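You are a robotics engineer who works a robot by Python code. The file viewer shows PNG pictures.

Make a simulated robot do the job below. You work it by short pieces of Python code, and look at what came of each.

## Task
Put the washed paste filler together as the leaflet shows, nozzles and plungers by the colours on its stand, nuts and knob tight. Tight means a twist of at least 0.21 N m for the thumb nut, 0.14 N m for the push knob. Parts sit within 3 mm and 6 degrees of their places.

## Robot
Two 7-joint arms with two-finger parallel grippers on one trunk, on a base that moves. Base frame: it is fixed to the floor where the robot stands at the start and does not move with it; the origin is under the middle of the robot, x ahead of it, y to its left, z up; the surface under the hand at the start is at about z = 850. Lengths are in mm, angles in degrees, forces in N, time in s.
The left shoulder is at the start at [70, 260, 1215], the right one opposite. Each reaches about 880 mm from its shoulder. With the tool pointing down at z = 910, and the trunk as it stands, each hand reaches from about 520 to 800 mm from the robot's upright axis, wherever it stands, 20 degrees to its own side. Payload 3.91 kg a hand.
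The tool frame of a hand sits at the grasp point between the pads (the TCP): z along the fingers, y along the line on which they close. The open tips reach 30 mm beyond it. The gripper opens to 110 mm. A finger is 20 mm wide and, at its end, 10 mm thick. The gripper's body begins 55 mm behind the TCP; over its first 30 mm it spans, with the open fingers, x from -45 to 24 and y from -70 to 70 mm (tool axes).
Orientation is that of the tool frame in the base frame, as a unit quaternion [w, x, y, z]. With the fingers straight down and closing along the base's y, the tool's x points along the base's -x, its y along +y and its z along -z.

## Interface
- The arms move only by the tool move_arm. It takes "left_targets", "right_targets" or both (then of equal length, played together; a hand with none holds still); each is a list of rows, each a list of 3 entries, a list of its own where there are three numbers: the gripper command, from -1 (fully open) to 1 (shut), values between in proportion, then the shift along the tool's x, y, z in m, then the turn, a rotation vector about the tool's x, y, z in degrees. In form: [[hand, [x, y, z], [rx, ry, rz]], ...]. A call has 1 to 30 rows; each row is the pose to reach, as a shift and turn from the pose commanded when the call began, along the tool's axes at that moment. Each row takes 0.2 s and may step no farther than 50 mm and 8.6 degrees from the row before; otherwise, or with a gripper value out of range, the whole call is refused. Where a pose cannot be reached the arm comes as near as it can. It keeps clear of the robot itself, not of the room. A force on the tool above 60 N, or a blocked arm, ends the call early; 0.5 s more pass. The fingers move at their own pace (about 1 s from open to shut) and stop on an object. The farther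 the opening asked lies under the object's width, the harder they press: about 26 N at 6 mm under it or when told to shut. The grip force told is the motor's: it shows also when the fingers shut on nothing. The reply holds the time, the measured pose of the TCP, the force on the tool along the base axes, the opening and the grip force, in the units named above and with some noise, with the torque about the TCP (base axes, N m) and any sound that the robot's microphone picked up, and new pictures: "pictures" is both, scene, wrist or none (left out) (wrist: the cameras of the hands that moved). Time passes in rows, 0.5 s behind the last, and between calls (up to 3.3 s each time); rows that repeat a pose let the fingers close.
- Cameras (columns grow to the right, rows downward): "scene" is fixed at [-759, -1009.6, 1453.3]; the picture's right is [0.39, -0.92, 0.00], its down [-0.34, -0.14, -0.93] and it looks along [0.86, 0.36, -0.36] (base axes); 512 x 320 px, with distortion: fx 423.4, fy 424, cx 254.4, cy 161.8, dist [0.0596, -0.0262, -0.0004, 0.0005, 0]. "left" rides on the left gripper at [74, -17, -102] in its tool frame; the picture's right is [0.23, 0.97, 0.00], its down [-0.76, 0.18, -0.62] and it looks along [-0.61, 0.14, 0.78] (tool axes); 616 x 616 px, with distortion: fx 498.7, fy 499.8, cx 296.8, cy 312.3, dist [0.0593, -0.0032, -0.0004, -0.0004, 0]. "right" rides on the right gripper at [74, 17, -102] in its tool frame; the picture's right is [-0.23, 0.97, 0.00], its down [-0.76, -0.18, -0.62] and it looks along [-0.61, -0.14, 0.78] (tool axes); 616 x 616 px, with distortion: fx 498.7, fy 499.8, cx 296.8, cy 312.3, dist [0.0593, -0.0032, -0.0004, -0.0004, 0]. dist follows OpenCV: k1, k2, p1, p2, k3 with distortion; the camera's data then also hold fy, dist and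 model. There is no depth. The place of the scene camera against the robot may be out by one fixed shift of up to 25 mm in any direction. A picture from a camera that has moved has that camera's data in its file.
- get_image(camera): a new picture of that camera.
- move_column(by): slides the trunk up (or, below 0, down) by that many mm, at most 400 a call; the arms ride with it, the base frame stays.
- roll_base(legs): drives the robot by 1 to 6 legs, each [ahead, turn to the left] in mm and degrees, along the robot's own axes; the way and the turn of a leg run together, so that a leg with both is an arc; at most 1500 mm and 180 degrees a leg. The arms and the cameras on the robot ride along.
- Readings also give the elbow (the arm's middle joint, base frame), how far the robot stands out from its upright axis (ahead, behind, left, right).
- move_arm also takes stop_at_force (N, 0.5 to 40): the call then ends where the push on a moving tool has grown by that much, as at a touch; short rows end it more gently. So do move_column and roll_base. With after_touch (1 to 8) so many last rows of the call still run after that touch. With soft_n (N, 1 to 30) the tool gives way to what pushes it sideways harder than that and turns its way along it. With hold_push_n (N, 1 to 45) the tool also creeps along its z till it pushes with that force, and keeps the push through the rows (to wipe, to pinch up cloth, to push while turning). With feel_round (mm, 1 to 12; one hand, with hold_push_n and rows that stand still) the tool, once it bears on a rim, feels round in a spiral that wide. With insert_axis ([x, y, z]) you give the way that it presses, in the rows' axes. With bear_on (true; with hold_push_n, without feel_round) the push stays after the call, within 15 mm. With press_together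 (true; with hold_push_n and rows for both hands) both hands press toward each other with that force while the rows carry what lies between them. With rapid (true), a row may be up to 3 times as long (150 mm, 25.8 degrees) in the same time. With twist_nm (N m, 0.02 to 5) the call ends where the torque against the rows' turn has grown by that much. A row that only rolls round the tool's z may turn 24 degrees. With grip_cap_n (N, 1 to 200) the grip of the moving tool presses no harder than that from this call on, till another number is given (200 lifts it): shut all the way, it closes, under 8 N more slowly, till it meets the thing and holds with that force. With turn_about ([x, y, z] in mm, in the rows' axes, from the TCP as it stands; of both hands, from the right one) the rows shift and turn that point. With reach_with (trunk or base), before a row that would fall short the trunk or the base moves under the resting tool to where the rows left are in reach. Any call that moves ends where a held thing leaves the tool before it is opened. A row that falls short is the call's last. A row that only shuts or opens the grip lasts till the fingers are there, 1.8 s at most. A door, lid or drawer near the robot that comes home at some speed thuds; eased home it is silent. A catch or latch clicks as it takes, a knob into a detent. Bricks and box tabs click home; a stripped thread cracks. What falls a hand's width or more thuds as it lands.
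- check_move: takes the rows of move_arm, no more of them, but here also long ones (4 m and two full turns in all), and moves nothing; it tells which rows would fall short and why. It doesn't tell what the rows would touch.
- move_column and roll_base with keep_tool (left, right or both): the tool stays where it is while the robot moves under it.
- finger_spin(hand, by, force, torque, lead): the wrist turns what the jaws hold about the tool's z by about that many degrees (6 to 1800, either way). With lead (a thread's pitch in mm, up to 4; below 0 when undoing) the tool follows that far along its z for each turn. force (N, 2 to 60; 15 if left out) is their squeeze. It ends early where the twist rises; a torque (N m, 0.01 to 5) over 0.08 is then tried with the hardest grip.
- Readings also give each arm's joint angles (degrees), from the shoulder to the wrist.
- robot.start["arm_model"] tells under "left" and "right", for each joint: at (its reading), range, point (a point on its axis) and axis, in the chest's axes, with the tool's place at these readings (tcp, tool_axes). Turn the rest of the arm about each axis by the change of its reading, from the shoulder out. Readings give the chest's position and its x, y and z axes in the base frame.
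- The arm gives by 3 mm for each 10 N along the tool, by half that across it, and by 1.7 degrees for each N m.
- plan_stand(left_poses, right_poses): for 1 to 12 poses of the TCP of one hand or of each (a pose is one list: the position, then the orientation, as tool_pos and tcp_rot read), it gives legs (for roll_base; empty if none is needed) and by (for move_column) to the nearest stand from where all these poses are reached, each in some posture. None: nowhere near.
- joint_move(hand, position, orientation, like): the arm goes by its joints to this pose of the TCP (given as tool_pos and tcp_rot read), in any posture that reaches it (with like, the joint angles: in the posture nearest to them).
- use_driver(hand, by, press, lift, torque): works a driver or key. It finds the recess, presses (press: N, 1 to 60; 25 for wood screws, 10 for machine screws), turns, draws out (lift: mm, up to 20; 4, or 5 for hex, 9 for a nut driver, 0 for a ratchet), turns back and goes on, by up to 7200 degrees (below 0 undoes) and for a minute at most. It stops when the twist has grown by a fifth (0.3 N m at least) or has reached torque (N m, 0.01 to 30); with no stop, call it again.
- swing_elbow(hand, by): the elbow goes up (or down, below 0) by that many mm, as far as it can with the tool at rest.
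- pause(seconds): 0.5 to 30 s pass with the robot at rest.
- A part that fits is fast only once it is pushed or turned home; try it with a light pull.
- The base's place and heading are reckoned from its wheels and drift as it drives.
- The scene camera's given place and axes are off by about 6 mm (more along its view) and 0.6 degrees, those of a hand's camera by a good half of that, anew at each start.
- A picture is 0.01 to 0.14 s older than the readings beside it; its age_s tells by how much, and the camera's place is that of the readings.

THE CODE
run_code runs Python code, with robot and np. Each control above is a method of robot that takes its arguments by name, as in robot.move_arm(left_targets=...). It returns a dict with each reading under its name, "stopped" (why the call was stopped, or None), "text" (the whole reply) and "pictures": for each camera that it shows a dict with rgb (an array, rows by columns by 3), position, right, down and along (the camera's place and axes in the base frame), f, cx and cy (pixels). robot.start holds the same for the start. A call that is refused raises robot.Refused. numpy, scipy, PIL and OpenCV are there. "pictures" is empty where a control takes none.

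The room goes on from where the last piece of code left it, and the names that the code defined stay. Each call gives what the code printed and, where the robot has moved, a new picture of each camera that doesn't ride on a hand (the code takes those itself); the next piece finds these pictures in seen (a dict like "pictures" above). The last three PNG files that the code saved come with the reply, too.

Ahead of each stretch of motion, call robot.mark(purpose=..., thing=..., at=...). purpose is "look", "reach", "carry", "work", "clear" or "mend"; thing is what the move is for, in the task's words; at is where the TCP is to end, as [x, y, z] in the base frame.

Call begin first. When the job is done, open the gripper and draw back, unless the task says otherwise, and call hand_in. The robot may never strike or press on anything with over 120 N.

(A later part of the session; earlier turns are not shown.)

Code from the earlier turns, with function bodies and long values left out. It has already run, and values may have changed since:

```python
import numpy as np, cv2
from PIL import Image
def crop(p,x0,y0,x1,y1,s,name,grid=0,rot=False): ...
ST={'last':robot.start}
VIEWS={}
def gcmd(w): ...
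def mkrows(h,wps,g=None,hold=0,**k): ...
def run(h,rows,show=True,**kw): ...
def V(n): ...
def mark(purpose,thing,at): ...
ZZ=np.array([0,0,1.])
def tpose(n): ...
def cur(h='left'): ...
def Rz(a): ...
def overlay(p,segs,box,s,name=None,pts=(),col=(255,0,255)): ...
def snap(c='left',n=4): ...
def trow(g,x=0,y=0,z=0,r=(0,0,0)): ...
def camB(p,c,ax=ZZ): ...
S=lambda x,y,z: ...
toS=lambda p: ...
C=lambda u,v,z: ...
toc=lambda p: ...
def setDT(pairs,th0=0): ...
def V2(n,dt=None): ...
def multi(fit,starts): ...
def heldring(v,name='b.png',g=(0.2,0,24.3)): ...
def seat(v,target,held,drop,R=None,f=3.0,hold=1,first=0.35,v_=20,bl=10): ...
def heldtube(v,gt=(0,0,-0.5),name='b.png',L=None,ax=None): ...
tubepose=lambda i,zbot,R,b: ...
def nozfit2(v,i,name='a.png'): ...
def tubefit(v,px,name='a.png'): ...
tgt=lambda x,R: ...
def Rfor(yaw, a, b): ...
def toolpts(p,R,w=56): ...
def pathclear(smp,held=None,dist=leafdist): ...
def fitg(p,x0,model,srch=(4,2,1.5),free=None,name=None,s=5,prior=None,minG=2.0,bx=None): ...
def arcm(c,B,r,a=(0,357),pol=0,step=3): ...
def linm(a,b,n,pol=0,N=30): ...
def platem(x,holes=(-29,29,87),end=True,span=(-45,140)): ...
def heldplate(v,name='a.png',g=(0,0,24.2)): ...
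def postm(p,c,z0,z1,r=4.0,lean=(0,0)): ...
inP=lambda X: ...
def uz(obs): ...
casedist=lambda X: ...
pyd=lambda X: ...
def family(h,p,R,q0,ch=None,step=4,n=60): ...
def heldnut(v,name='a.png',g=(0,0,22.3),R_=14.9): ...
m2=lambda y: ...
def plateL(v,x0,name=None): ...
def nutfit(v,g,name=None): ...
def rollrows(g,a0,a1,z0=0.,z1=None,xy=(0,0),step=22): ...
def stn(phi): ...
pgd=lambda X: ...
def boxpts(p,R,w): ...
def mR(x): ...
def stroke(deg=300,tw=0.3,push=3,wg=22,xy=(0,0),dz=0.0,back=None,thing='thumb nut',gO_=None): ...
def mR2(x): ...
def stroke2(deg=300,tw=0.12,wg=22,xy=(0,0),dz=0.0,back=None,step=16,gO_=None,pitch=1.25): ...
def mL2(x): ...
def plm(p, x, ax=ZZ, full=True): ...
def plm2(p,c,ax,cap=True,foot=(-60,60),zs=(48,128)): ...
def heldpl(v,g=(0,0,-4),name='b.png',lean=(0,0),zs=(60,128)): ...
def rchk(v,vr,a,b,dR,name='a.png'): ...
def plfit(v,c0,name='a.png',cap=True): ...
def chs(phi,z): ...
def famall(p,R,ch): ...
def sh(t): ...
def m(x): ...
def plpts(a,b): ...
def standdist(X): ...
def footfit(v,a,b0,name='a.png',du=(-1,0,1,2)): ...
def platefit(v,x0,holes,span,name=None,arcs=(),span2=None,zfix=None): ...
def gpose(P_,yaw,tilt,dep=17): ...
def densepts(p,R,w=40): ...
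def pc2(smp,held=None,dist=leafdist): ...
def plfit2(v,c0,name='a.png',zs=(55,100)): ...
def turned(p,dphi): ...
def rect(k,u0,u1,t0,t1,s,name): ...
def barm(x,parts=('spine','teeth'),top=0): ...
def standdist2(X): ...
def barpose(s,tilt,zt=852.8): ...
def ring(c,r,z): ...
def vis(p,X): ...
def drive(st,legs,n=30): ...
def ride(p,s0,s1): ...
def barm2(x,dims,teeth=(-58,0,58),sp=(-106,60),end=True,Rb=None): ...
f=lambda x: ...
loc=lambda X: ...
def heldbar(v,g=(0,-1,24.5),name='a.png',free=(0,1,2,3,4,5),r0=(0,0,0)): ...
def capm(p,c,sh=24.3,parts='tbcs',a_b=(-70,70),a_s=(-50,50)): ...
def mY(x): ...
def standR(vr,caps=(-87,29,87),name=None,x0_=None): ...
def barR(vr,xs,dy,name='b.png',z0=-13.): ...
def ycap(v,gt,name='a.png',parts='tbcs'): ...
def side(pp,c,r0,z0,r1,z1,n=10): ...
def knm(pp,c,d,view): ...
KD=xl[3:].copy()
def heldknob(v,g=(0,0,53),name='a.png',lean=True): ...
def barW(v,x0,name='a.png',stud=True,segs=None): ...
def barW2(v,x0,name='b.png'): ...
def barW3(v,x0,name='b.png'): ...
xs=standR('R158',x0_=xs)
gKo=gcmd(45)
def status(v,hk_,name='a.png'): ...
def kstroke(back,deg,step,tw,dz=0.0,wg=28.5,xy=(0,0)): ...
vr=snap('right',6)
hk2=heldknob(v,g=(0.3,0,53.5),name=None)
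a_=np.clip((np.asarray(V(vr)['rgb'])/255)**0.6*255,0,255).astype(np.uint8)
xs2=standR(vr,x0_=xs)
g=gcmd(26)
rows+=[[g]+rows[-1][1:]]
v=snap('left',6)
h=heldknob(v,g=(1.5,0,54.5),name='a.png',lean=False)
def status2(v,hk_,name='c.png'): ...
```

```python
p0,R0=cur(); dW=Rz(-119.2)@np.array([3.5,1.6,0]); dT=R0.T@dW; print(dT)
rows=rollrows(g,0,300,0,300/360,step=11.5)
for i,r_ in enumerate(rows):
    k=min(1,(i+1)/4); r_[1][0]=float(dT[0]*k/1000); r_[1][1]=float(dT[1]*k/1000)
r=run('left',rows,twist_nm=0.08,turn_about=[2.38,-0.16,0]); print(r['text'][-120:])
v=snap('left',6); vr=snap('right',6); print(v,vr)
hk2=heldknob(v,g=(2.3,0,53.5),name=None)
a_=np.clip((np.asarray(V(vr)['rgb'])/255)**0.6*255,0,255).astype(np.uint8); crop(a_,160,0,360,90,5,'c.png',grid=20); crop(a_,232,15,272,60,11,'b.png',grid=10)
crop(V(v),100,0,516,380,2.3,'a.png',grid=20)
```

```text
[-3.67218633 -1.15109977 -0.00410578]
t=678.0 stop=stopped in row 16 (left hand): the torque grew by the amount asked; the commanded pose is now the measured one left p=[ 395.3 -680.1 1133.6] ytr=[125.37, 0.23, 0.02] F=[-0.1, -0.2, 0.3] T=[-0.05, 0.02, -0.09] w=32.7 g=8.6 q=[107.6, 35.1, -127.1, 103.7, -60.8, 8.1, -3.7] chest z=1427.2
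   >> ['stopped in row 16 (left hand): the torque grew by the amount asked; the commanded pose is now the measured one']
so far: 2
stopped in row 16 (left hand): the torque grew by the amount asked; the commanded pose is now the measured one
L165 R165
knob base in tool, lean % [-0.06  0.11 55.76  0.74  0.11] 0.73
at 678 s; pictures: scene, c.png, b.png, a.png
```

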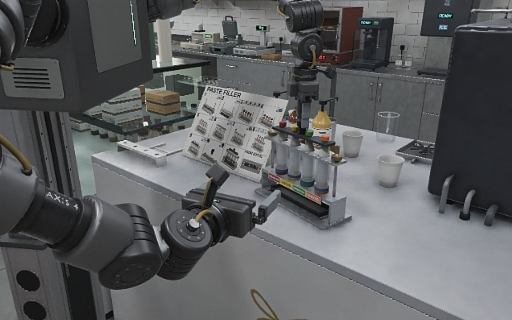

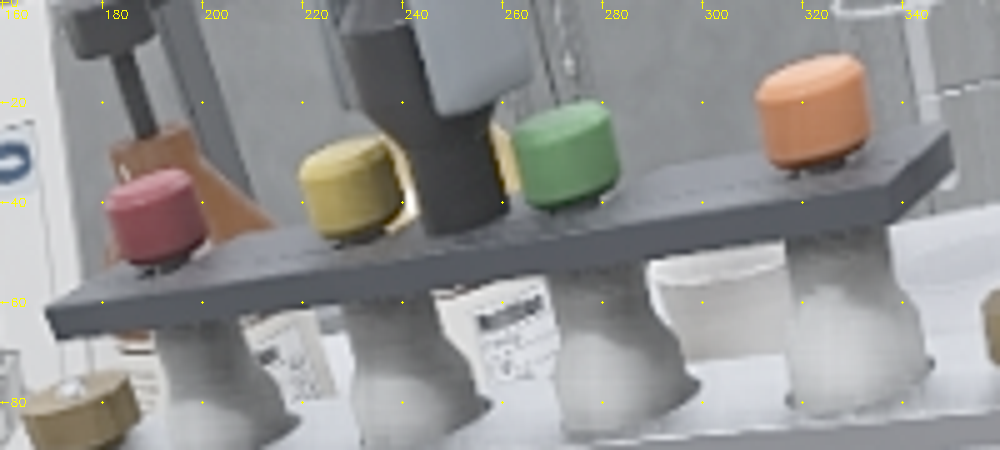

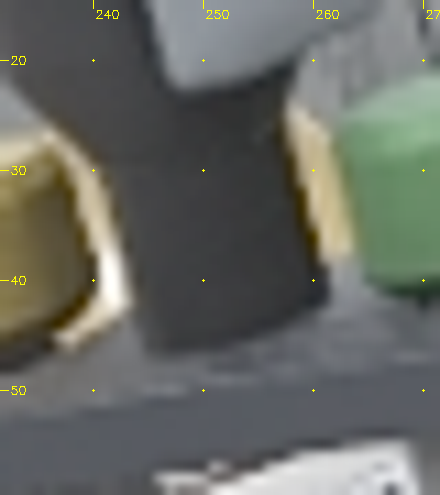

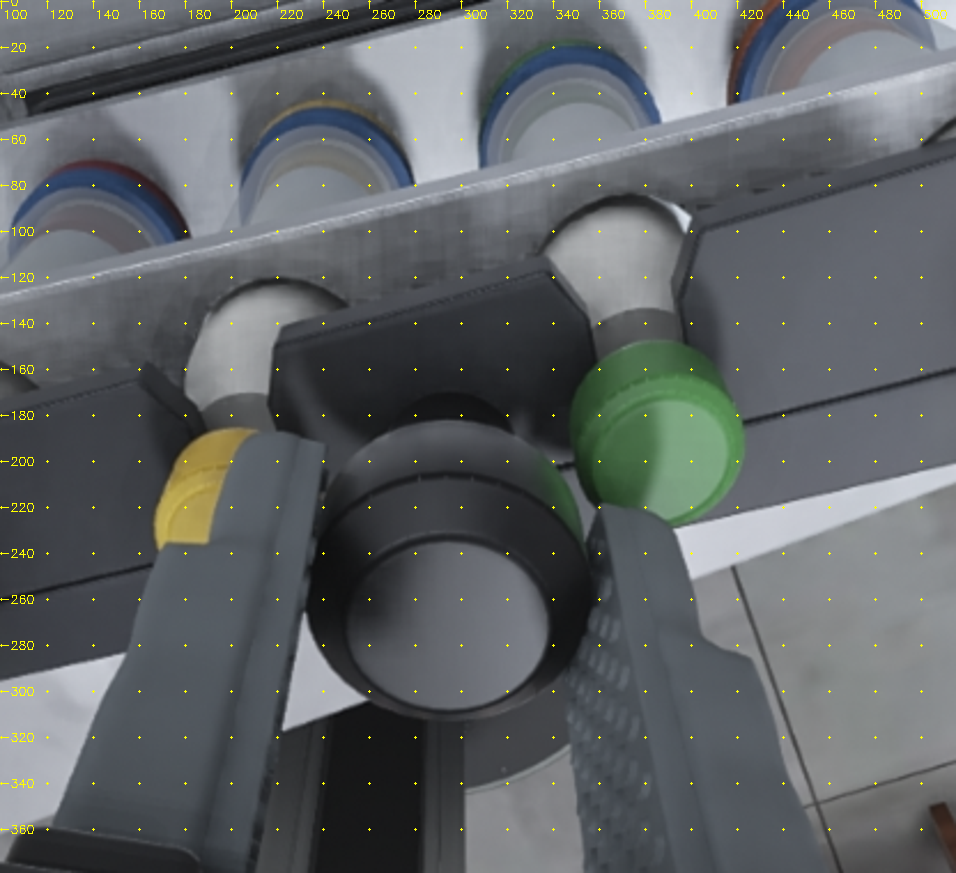

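```python
rows=[trow(g,0,0,0)]*2+[trow(g,0,0,a_/360,(0,0,a_)) for a_ in np.arange(1,29)*2.0]
r=run('left',rows,twist_nm=0.31,grip_cap_n=18,turn_about=[0.5,0,0]); print(r['text'][-120:])
v=snap('left',6); vr=snap('right',6); print(v,vr)
hk2=heldknob(v,g=(0.5,0,55),name='b.png')
a_=np.clip((np.asarray(V(vr)['rgb'])/255)**0.6*255,0,255).astype(np.uint8); crop(a_,160,0,360,90,5,'c.png',grid=20)
crop(V(v),0,0,616,400,1.6,'a.png',grid=40)
```

```text
t=685.1 stop=stopped in row 21 (left hand): the torque grew by the amount asked; the commanded pose is now the measured one left p=[ 394.9 -679.6 1133.7] ytr=[90.92, 0.25, 0.65] F=[-1.1, -1.1, 1.6] T=[-0.02, -0.02, 0.0] w=32.8 g=14.9 q=[106.9, 35.8, -125.6, 103.6, -61.7, 8.1, -38.6] chest z=1427.4
   >> ['stopped in row 21 (left hand): the torque grew by the amount asked; the commanded pose is now the measured one']
so far: 2
stopped in row 21 (left hand): the torque grew by the amount asked; the commanded pose is now the measured one
L166 R166
knob base in tool, lean % [-1.46  0.29 53.1  -1.96  1.97] 0.75
at 685 s; pictures: scene, b.png, c.png, a.png
```

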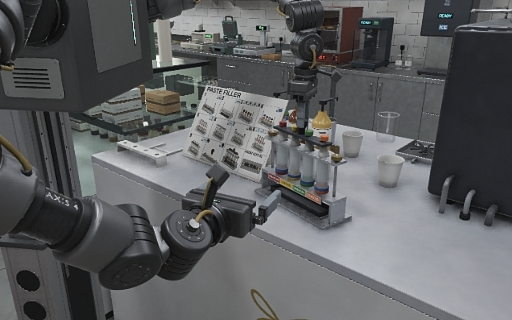

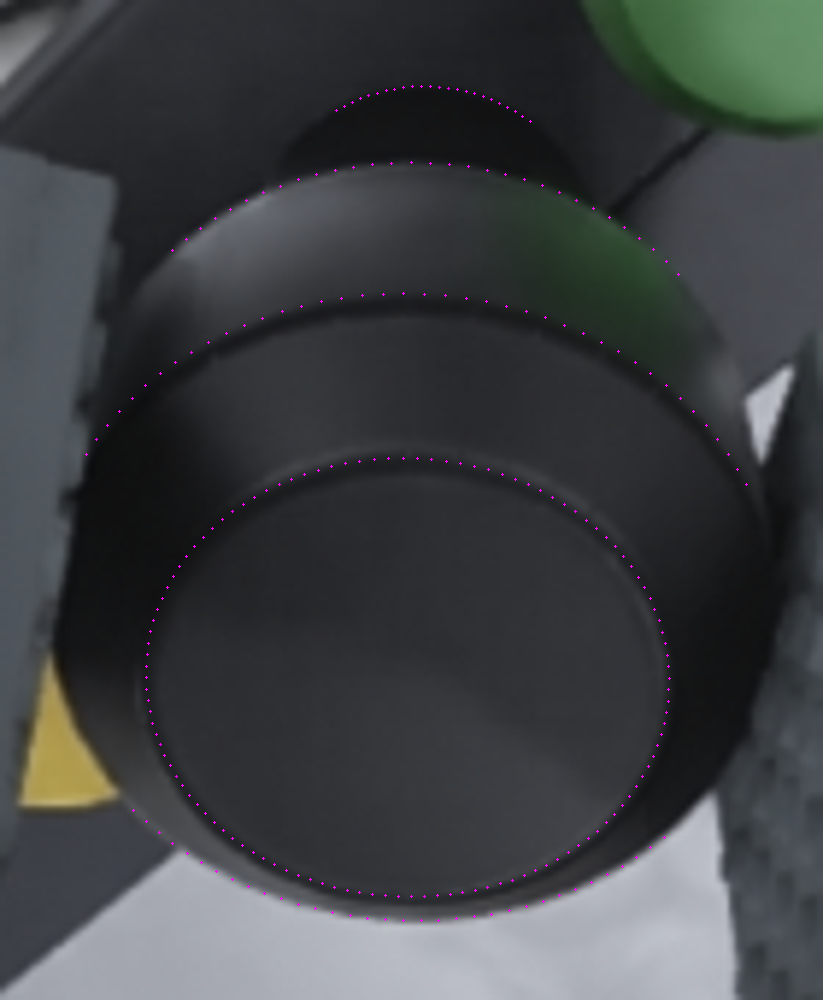

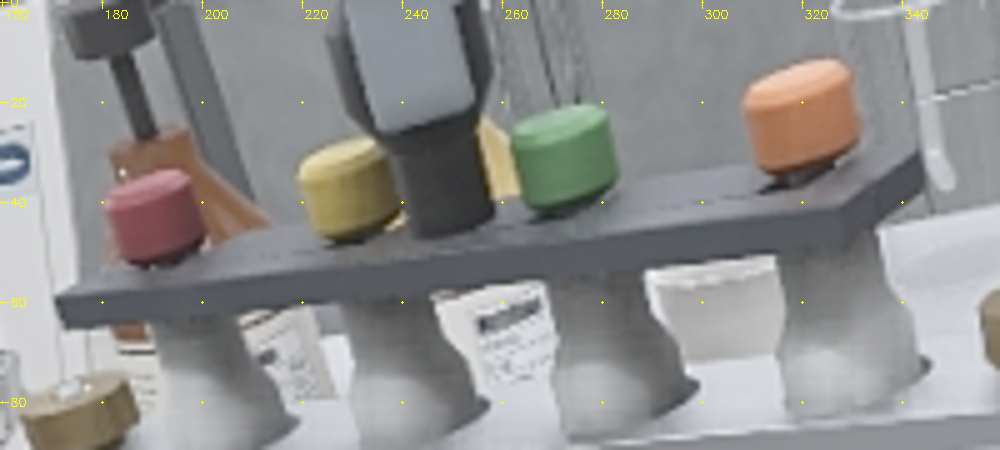

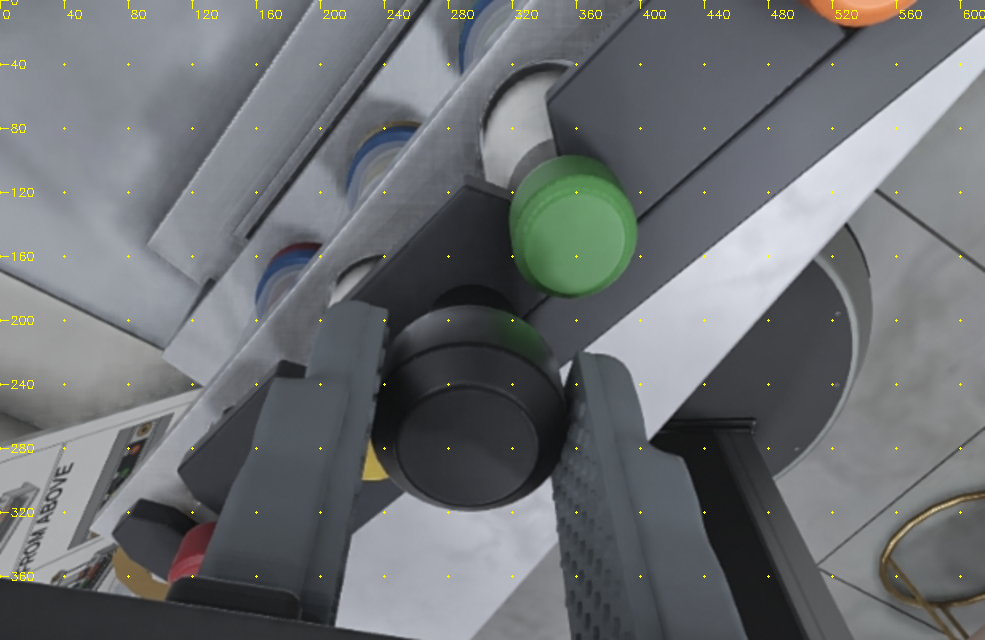

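```python
def status3(v,name='a.png',x0_=None,zb=1079.3):
    p=V(v); tp,tR=tpose(v)
    def m2(y):
        B=Rz(y[3]); c=y[:3]; ex,ey=B[:,0],B[:,1]
        return [linm(c-ex*140+ey*22.66,c+ex*45+ey*22.66,ey,0,150)]+[arcm(c+ex*29,B,16.39,(30,130)),arcm(c-ex*29,B,16.39,(50,110))]
    y,inl2=multi(lambda s:fitg(p,s,m2,srch=(3,2,1.5),free=[0,1,3]),[np.r_[S(e,d,1039.0),-119.3] for d in (-2,-1,0,1,2) for e in (-1.5,0,1.5)])
    def m(x):
        B=Rz(x[3]); c=x[:3]; ex,ey=B[:,0],B[:,1]; P=lambda a,b,h=0:c+ex*a+ey*b+ZZ*h
        return [linm(P(5,-20),P(90,-20),-ey,1,100),linm(P(42,21.9,-8),P(62,21.9,-8),ey,1,30),linm(P(-12,21.9,-8),P(16,21.9,-8),ey,1,30),linm(P(22.4,14.5),P(19,21),ex,1,8),linm(P(35.3,13),P(35.3,10),-ex,1,4),linm(P(35.6,14.5),P(39,21),-ex,1,8)]
    x,inl=multi(lambda s:fitg(p,s,m,srch=(5,3,1.5),free=[0,1,3]),[np.r_[S(-2,d,zb),yw] for d in (-5,-3,-1,1) for yw in (-123,-121,-119)])
    segs=[m_[0] for m_ in m(x)+m2(y)]; overlay(p,segs,(50,0,616,380),1.75,name)
    B=Rz(y[3]); print('plate',y.round(2),inl2,'| bar rel',(B.T@(x[:3]-y[:3])).round(2),'yaw',round(x[3]-y[3],2),inl,'| TCP rel',(B.T@(tp-y[:3])).round(2)); return y,x
yp,xb4=status3(v); tp,tR=tpose(v); print('knob rel',(Rz(yp[3]).T@(tp+tR@hk2[:3]-yp[:3])).round(2))
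```

```text
plate [ 397.07 -680.11 1039.   -119.19] 0.74 | bar rel [ 4.00e-02 -4.71e+00  4.03e+01] yaw -3.12 0.71 | TCP rel [ 0.75 -2.18 94.72]
knob rel [-0.26 -3.81 41.63]
at 685 s; pictures: a.png
```

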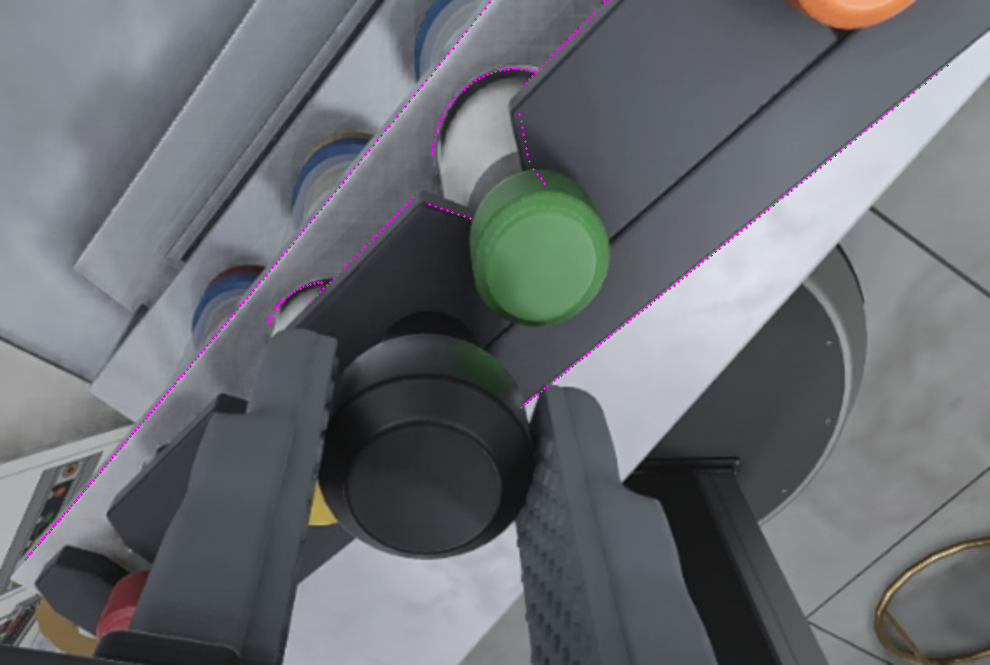

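```python
p0,R0=cur(); dT=R0.T@(Rz(-119.2)@np.array([0.0,4.9,0])); print(dT)
mark('work','push bar',p0+R0@dT)
rows=[trow(g,dT[0]*k,dT[1]*k,0) for k in (0.17,0.34,0.5,0.67,0.84,1,1,1)]
r=run('left',rows,stop_at_force=7); print(r['text'])
v=snap('left',6); vr=snap('right',6); print(v,vr)
hk2=heldknob(v,g=hk2[:3],name=None)
yp,xb4=status3(v); tp,tR=tpose(v); print('knob rel',(Rz(yp[3]).T@(tp+tR@hk2[:3]-yp[:3])).round(2))
a_=np.clip((np.asarray(V(vr)['rgb'])/255)**0.6*255,0,255).astype(np.uint8); crop(a_,160,0,360,90,5,'c.png',grid=20)
```

```text
[ 2.45870335 -4.23807609 -0.05906693]
t=686.9 stop=None left p=[ 396.7 -681.4 1133.8] ytr=[91.51, 0.3, 1.04] F=[-3.9, 0.1, -0.3] T=[0.04, 0.13, 0.24] w=32.8 g=15.2 q=[106.8, 36.0, -125.6, 102.7, -61.6, 8.6, -39.0] chest z=1426.9
clock: 686.9
left_tool_pos: [397.6, -680.5, 1132.6]
left_tcp_rot: [0.006, 0.716, -0.698, -0.007]
left_contact_force: [-3.9, 0.1, -0.3]
left_mean force: [-3.87, 1.01, -0.08]
left_wrist_torque: [0.04, 0.13, 0.24]
left_gripper_width: 32.8
left_grip_force: 15.2
left_joint angles: [106.8, 36.0, -125.6, 102.7, -61.6, 8.6, -39.0]
left_elbow: [521.6, -503.8, 1503.7]
right_tool_pos: [-124.6, -729.2, 1123.4]
right_tcp_rot: [0.0, 0.72, -0.009, 0.694]
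right_contact_force: [0.5, -0.3, -0.6]
right_mean force: [0.26, 0.04, -0.16]
right_wrist_torque: [-0.02, -0.01, -0.01]
right_gripper_width: 109.7
right_grip_force: 0.1
right_joint angles: [56.9, 64.5, -108.8, 108.4, 22.1, 33.0, -123.9]
right_elbow: [-535.9, -622.3, 1317.6]
left joints allow a turn about the tool's z of: [130.0, -210.0]
trunk travel left (down, up): [-937.0, 3.0]
robot x, y, heading: [-24.0, -253.7, -75.0]
stands out: [623.0, 284.0, 543.0, 666.0]
chest position: [-24.9, -254.1, 1426.9]
chest axes: [[0.2581, -0.9661, 0.0002], [0.9661, 0.2581, 0.0007], [-0.0007, 0.0, 1.0]]
stops so far: 2
L167 R167
knob base in tool, lean % [-1.58  0.23 53.15 -2.22  1.72] 0.74
plate [ 396.33 -680.71 1039.   -119.06] 0.75 | bar rel [-1.71 -2.47 40.3 ] yaw -2.6 0.71 | TCP rel [ 0.75  0.55 95.12]
knob rel [-0.24 -1.42 41.99]
at 687 s; pictures: scene, a.png, c.png
```

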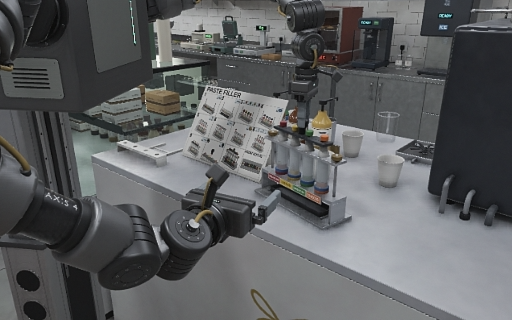

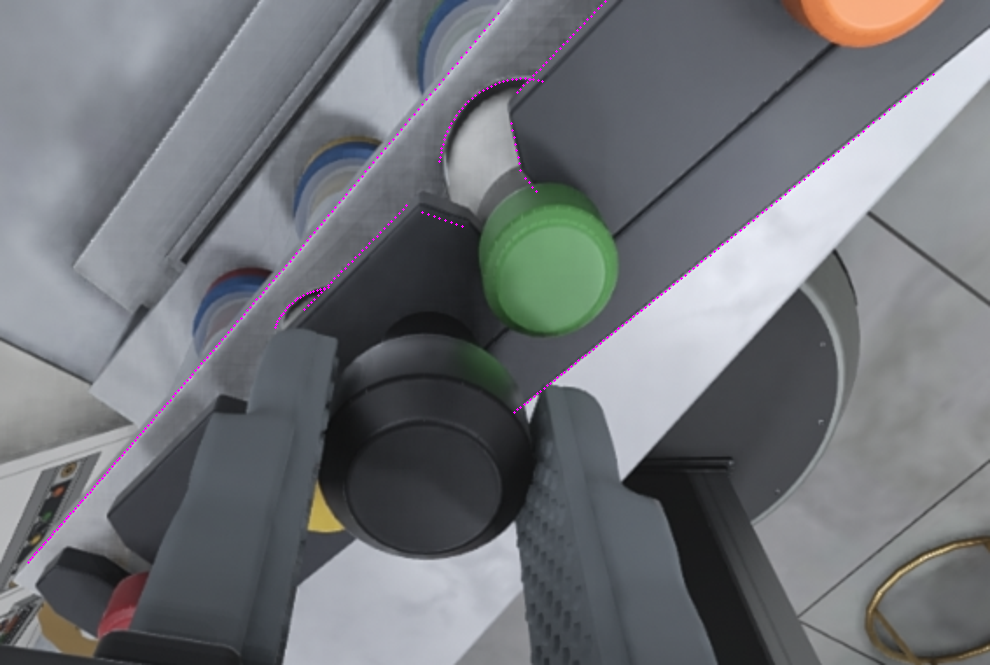

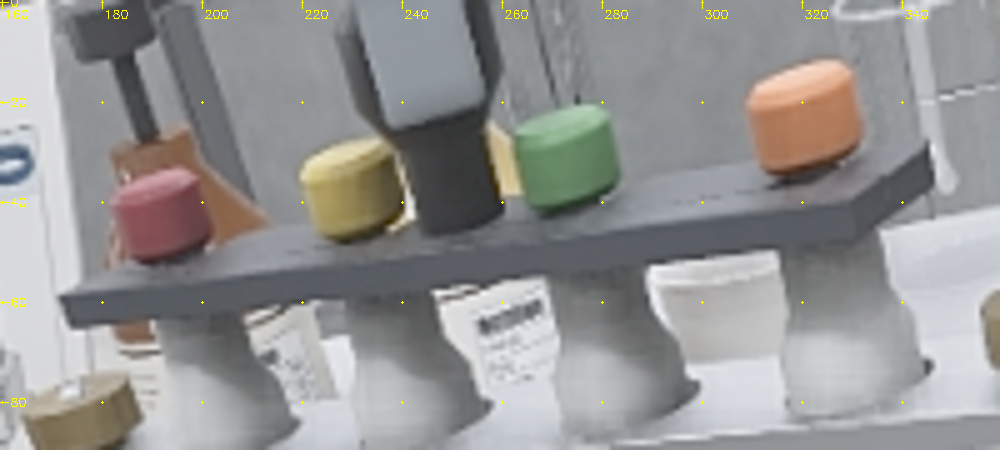

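```python
p0,R0=cur(); dT=R0.T@(Rz(-119.2)@np.array([0.5,1.3,0]))
rows=[trow(g,dT[0]*k,dT[1]*k,0,(0,0,-2.8*k)) for k in (0.25,0.5,0.75,1,1,1)]
r=run('left',rows,turn_about=[-1.5,0.2,0]); print(r.get('left_mean force'))
v=snap('left',6); vr=snap('right',6); print(v,vr)
hk2=heldknob(v,g=hk2[:3],name=None)
yp,xb4=status3(v); tp,tR=tpose(v); print('knob rel',(Rz(yp[3]).T@(tp+tR@hk2[:3]-yp[:3])).round(2))
a_=np.clip((np.asarray(V(vr)['rgb'])/255)**0.6*255,0,255).astype(np.uint8); crop(a_,160,0,360,90,5,'c.png',grid=20)
a_=np.clip((np.asarray(V('R158')['rgb'])/255)**0.6*255,0,255).astype(np.uint8); crop(a_,160,0,360,90,5,'b.png',grid=20)
```

```text
t=688.2 stop=None left p=[ 400.2 -683.2 1132.6] ytr=[93.62, 0.1, 1.04] F=[-1.6, -0.5, 0.3] T=[0.0, 0.05, -0.08] w=32.8 g=15.1 q=[106.6, 36.2, -125.4, 102.3, -61.8, 8.6, -37.3] chest z=1426.9
[-1.72, -0.91, 0.25]
L168 R168
knob base in tool, lean % [-1.61  0.29 53.14 -2.34  1.92] 0.74
plate [ 397.05 -682.68 1039.   -119.18] 0.69 | bar rel [-2.54 -0.75 40.3 ] yaw -0.42 0.36 | TCP rel [-0.87  3.09 93.36]
knob rel [-1.62  1.11 40.24]
at 688 s; pictures: scene, a.png, c.png, b.png
```

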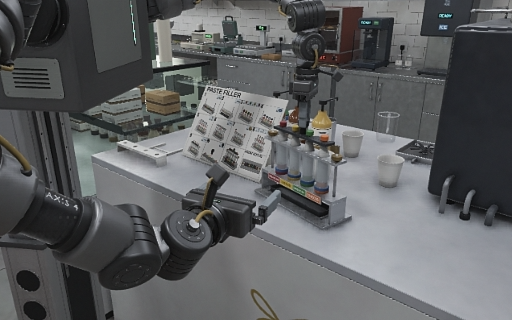

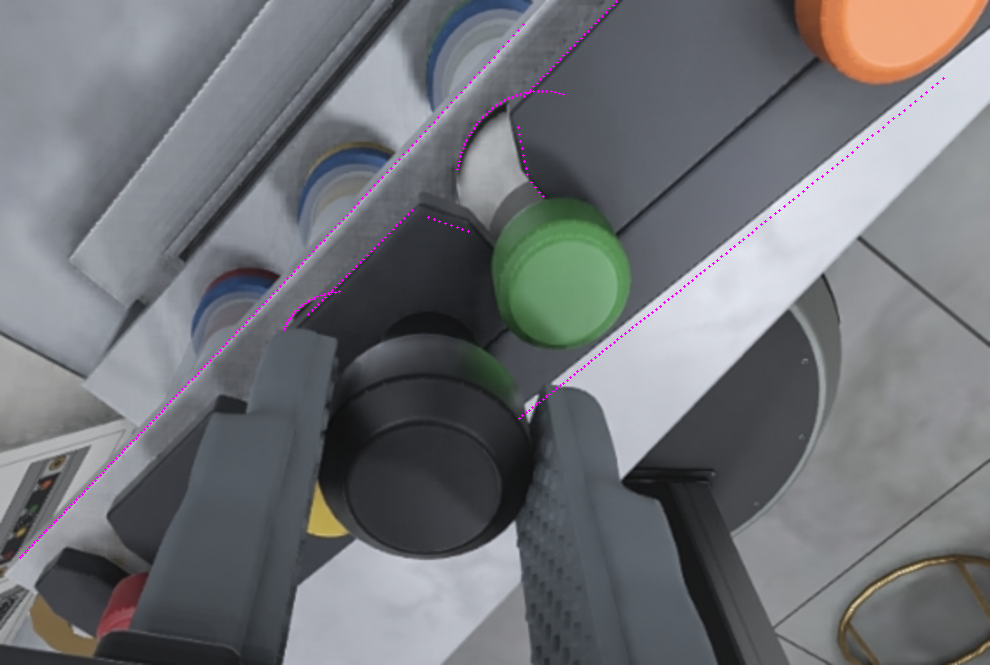

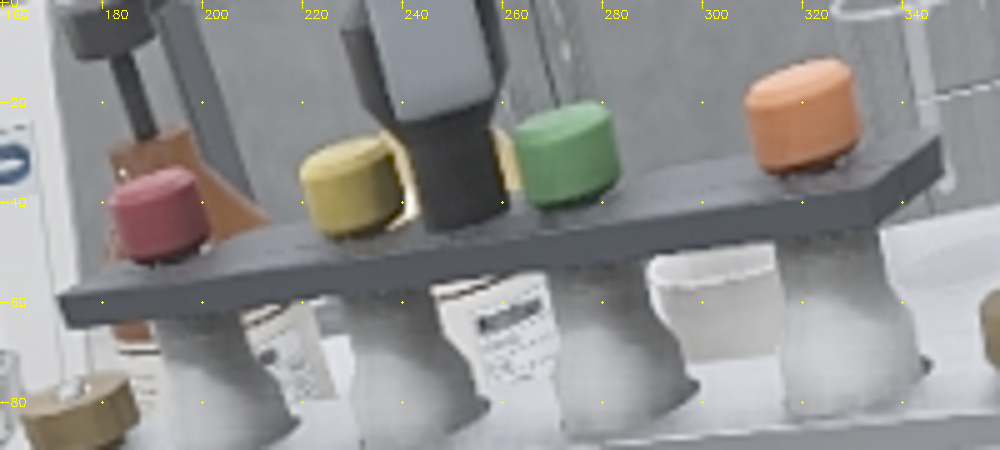

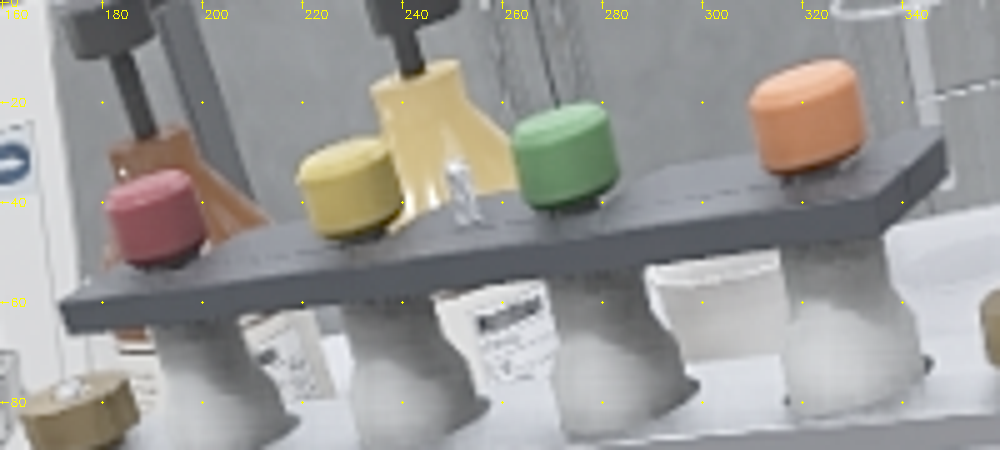

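```python
p0,R0=cur('left'); print(p0,toS(p0),np.round(R0,2))
print(ST['last']['text'][:1500])
for tgt in [S(-120,0,1200),S(100,-60,1200),S(0,-60,1200),S(0,-100,1210),S(-60,-60,1210),S(-100,-100,1210),S(0,0,1220),S(-140,-40,1200)]:
    g=gcmd(60)
    rows=[trow(g)]+mkrows('left',[(p0+ZZ*55,R0,g,25),(tgt,R0,g)],g=g,hold=0,v=40,w=8)
    print(np.round(toS(tgt)),np.round(tgt),len(rows),sh(robot.check_move(left_targets=rows)['text']))
a=snap('left'); b=snap('right'); print(a,b)
Image.fromarray(V(a)['rgb']).save('a.png'); Image.fromarray(V(b)['rgb']).save('b.png')
```

```text
[ 400.17424611 -683.20278055 1132.56832418] [9.93924729e-02 4.57536501e+00 1.13256832e+03] [[ 0.06 -1.   -0.02]
 [-1.   -0.06  0.  ]
 [-0.    0.02 -1.  ]]
clock: 688.2
left_tool_pos: [400.2, -682.3, 1133.4]
left_tcp_rot: [0.006, 0.73, -0.683, -0.007]
left_contact_force: [-1.6, -0.5, 0.3]
left_mean force: [-1.72, -0.91, 0.25]
left_wrist_torque: [0.0, 0.05, -0.08]
left_gripper_width: 32.8
left_grip_force: 15.1
left_joint angles: [106.6, 36.2, -125.4, 102.3, -61.8, 8.6, -37.3]
left_elbow: [523.1, -503.0, 1502.0]
right_tool_pos: [-124.3, -729.6, 1123.2]
right_tcp_rot: [0.0, 0.72, -0.009, 0.694]
right_contact_force: [1.0, -0.1, 0.1]
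right_mean force: [-0.23, -0.26, 0.09]
right_wrist_torque: [0.01, 0.0, 0.01]
right_gripper_width: 109.7
right_grip_force: 0.0
right_joint angles: [56.9, 64.5, -108.8, 108.4, 22.1, 33.0, -123.9]
right_elbow: [-533.4, -622.4, 1317.2]
left joints allow a turn about the tool's z of: [140.0, -210.0]
trunk travel left (down, up): [-937.0, 3.0]
robot x, y, heading: [-24.0, -253.7, -75.0]
stands out: [625.0, 284.0, 544.0, 666.0]
chest position: [-24.7, -254.6, 1426.9]
chest axes: [[0.2581, -0.9661, -0.0002], [0.9661, 0.2581, 0.0006], [-0.0005, -0.0004, 1.0]]
stops so far: 2
[-120.    0. 1200.] [ 455. -576. 1200.] 7 ok
[ 100.  -60. 1200.] [ 295. -739. 1200.] 7 ok
[   0.  -60. 1200.] [ 344. -651. 1200.] 6 ok
[   0. -100. 1210.] [ 309. -632. 1210.] 7 ok
[ -60.  -60. 1210.] [ 373. -599. 1210.] 7 ok
[-100. -100. 1210.] [ 358. -545. 1210.] 8 ok
[  -0.    0. 1220.] [ 396. -681. 1220.] 5 ok
[-140.  -40. 1200.] [ 430. -539. 1200.] 8 ok
L169 R169
at 688 s; pictures: scene, a.png, b.png
```

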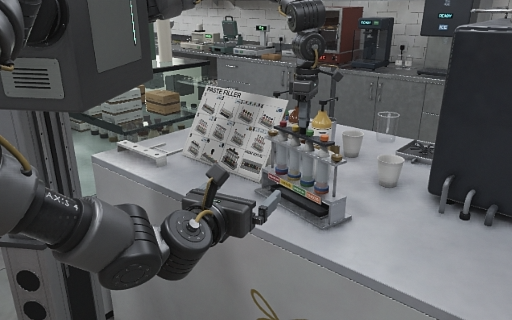

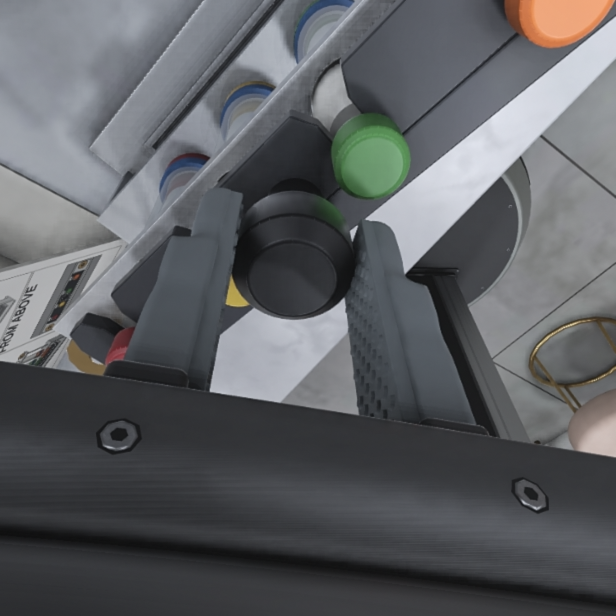

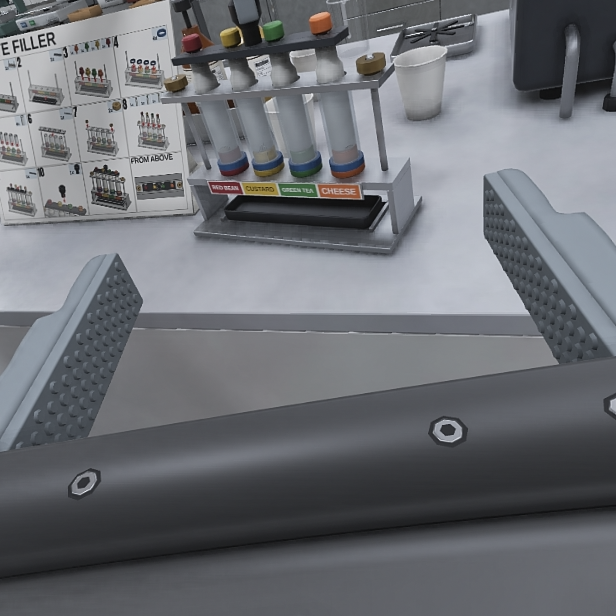

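```python
p0,R0=cur('left')
g=gcmd(56)
tgt=p0+ZZ*85
rows=[trow(g)]+mkrows('left',[(tgt,R0,g)],g=g,hold=0,v=30,w=8)
t=robot.check_move(left_targets=rows)['text']; print(len(rows),sh(t))
if 'every row' in t:
    mark('clear','push knob',tgt)
    r=run('left',rows)
    a=snap('left'); b=snap('right'); print(a,b)
    Image.fromarray(V(a)['rgb']).save('a.png')
    crop(V(b),150,0,420,270,3.5,'b.png')
    A=np.array(Image.fromarray(V('R158')['rgb']).crop((160,0,400,110)).resize((960,440),Image.BICUBIC))
    B=np.array(Image.fromarray(V(b)['rgb']).crop((160,0,400,110)).resize((960,440),Image.BICUBIC))
    Image.fromarray(np.vstack([A,B])).save('c.png')
```

```text
6 ok
t=690.3 stop=None left p=[ 399.5 -684.3 1218.5] ytr=[94.13, 0.33, 0.59] F=[-0.1, 0.5, -0.5] T=[-0.03, 0.01, -0.03] w=55.7 g=0.1 q=[116.6, 36.3, -123.2, 104.1, -68.4, 17.2, -36.0] chest z=1425.1
L170 R170
at 690 s; pictures: scene, a.png, b.png, c.png
```

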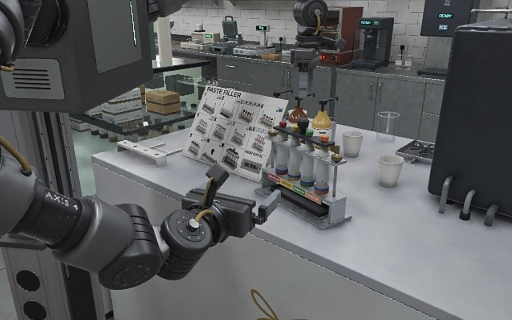

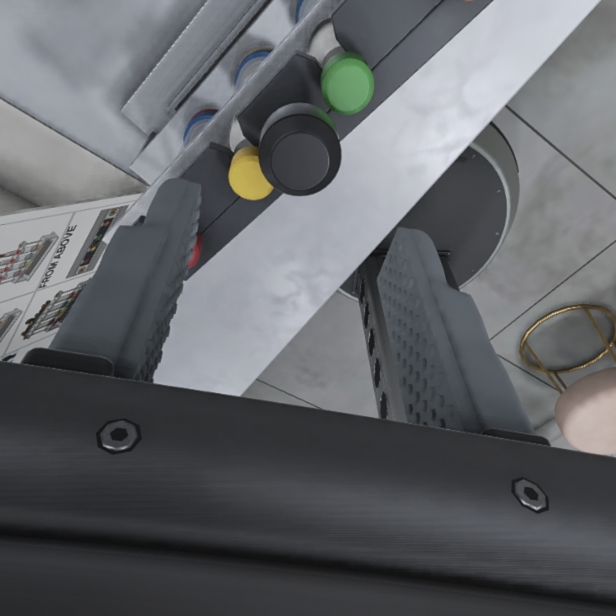

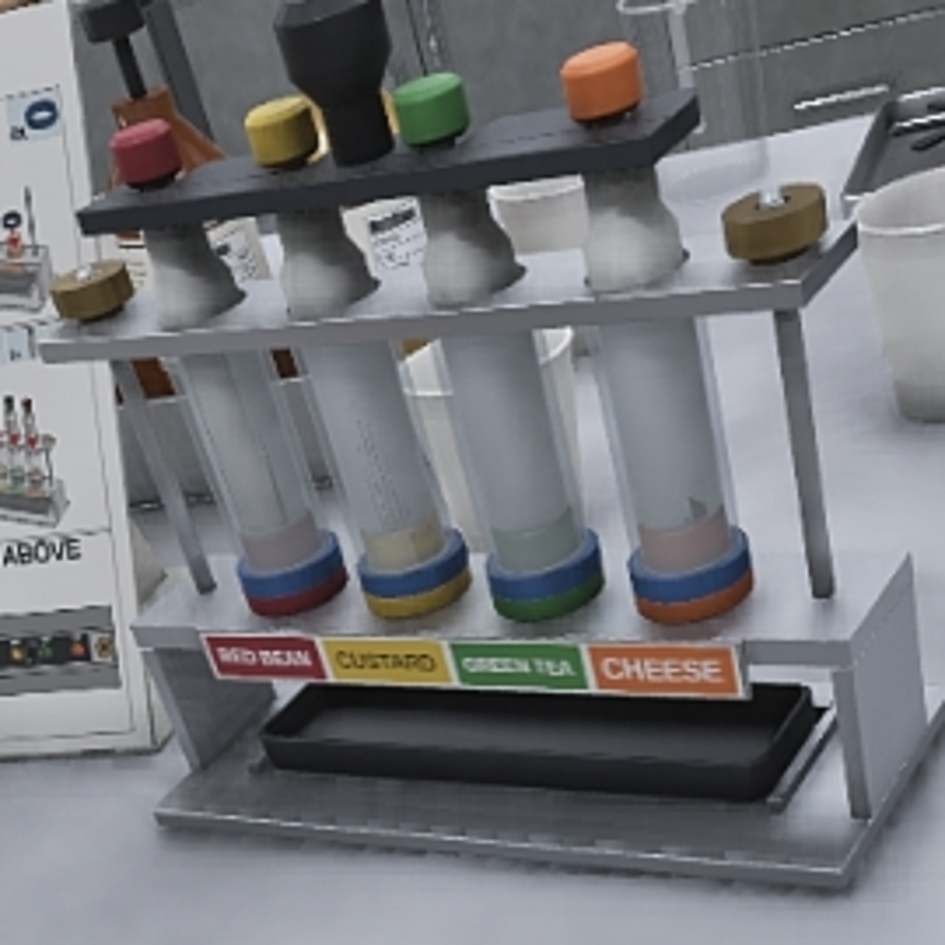

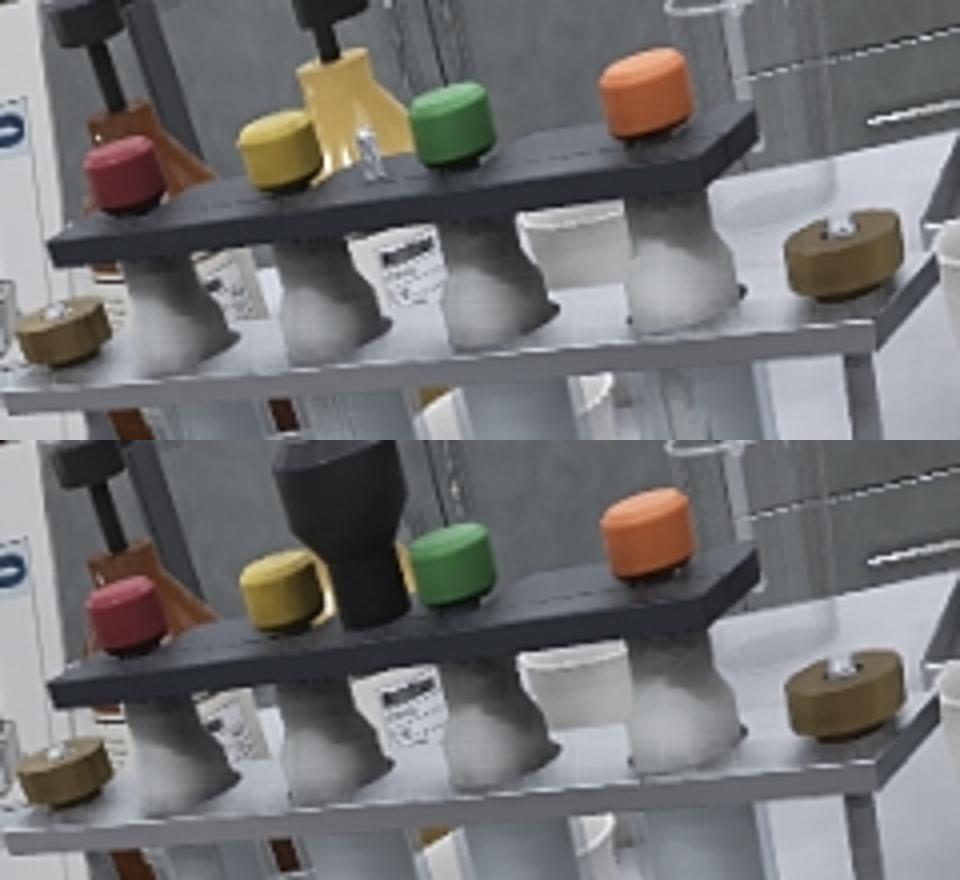

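```python
print(list(VIEWS.keys())[:60])
crop(V('R170'),0,0,210,230,4.5,'a.png')
```

```text
['S0', 'L0', 'R0', 'L1', 'R1', 'S1', 'L2', 'R2', 'L3', 'R3', 'L4', 'R4', 'L4b', 'R4b', 'L5', 'R5', 'L6', 'L7', 'L8', 'S8', 'L9', 'L10', 'L11', 'L12', 'L13', 'R13', 'R14', 'L14', 'R15', 'R16', 'R17', 'L17', 'L18', 'R19', 'L19', 'R20', 'L20', 'R21', 'L21', 'R22', 'L22', 'R23', 'L23', 'R24', 'L24', 'R25', 'L25', 'R26', 'L26', 'R27', 'L27', 'R28', 'L28', 'R29', 'L29', 'L30', 'R30', 'L31', 'L32', 'L33']
at 690 s; pictures: a.png
```

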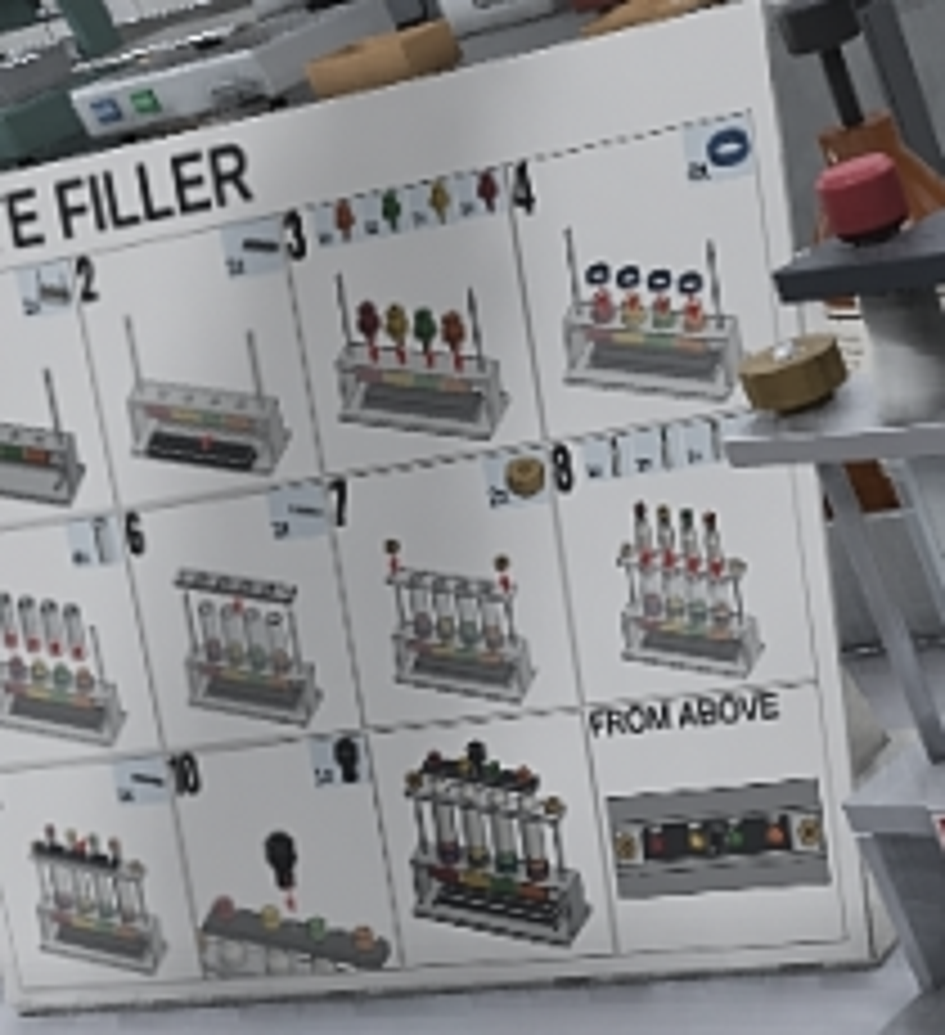

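```python
v='L170'; p=V(v)
def m2(y):
    B=Rz(y[3]); c=y[:3]; ex,ey=B[:,0],B[:,1]
    return [linm(c-ex*75+ey*22.66,c+ex*45+ey*22.66,ey,0,150)]+[arcm(c+ex*29,B,16.39,(30,130)),arcm(c-ex*29,B,16.39,(50,110))]
y,inl2=multi(lambda s:fitg(p,s,m2,srch=(3,2,1.5),free=[0,1,3]),[np.r_[S(e,d,1039.0),-119.3] for d in (-2,-1,0,1,2) for e in (-1.5,0,1.5)])
def m(x):
    B=Rz(x[3]); c=x[:3]; ex,ey=B[:,0],B[:,1]; P=lambda a,b,h=0:c+ex*a+ey*b+ZZ*h
    return [linm(P(-70,-20),P(-35,-20),-ey,1,50),linm(P(10,-20),P(80,-20),-ey,1,100),linm(P(42,21.9,-8),P(52,21.9,-8),ey,1,20),linm(P(-12,21.9,-8),P(16,21.9,-8),ey,1,30),linm(P(22.4,14.5),P(19,21),ex,1,8),linm(P(35.6,14.5),P(39,21),-ex,1,8),linm(P(-35.6,14.5),P(-39,21),ex,1,8),linm(P(-22.4,14.5),P(-19,21),-ex,1,8)]
x,inl=multi(lambda s:fitg(p,s,m,srch=(5,3,1.5),free=[0,1,3]),[np.r_[S(-1,d,1079.3),yw] for d in (-3,-1,1) for yw in (-121,-119)])
segs=[m_[0] for m_ in m(x)+m2(y)]; overlay(p,segs,(130,0,520,290),2.5,'a.png')
B=Rz(y[3]); print('plate',y.round(2),inl2,'| bar rel',(B.T@(x[:3]-y[:3])).round(2),'yaw',round(x[3]-y[3],2),inl)
r1,r2,r3,H,h1,h2,h3=KD; print(KD)
def mk(k):
    c=k[:3]; Bc=camB(p,c+ZZ*40)
    return [arcm(c+ZZ*H,Bc,r1),arcm(c+ZZ*h1,Bc,r2)]
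k,ik=multi(lambda s:fitg(p,s,mk,srch=(3,2,1.5),free=[0,1]),[S(e,d,1079.3) for d in (-2,0,2) for e in (-2,0,2)])
print('knob rel',(B.T@(k[:3]-y[:3])).round(2),ik)
xs2=standR('R170',x0_=xs); barR('R170',xs2,0,z0=-17)
xs1=standR('R158',x0_=xs); barR('R158',xs1,0,z0=-17,name='c.png')
```

```text
plate [ 397.72 -677.72 1039.   -119.2 ] 0.56 | bar rel [ 3.44  0.27 40.3 ] yaw -0.06 0.71
[11.66109673 16.8383961   9.4119838  45.2        40.40338513 27.04344984
 16.        ]
knob rel [ 4.07  0.06 40.3 ] 0.64
stand(R) [ 388.75 -681.16 1042.23 -120.15   56.33] 0.57
bar(R): dx, top rel. cap top, slope % [  0.18 -16.3    0.61] 0.5
stand(R) [ 391.86 -680.73 1039.74 -119.83   56.84] 0.53
bar(R): dx, top rel. cap top, slope % [  0.2  -16.39   0.53] 0.52
at 690 s; pictures: a.png, b.png, c.png
```

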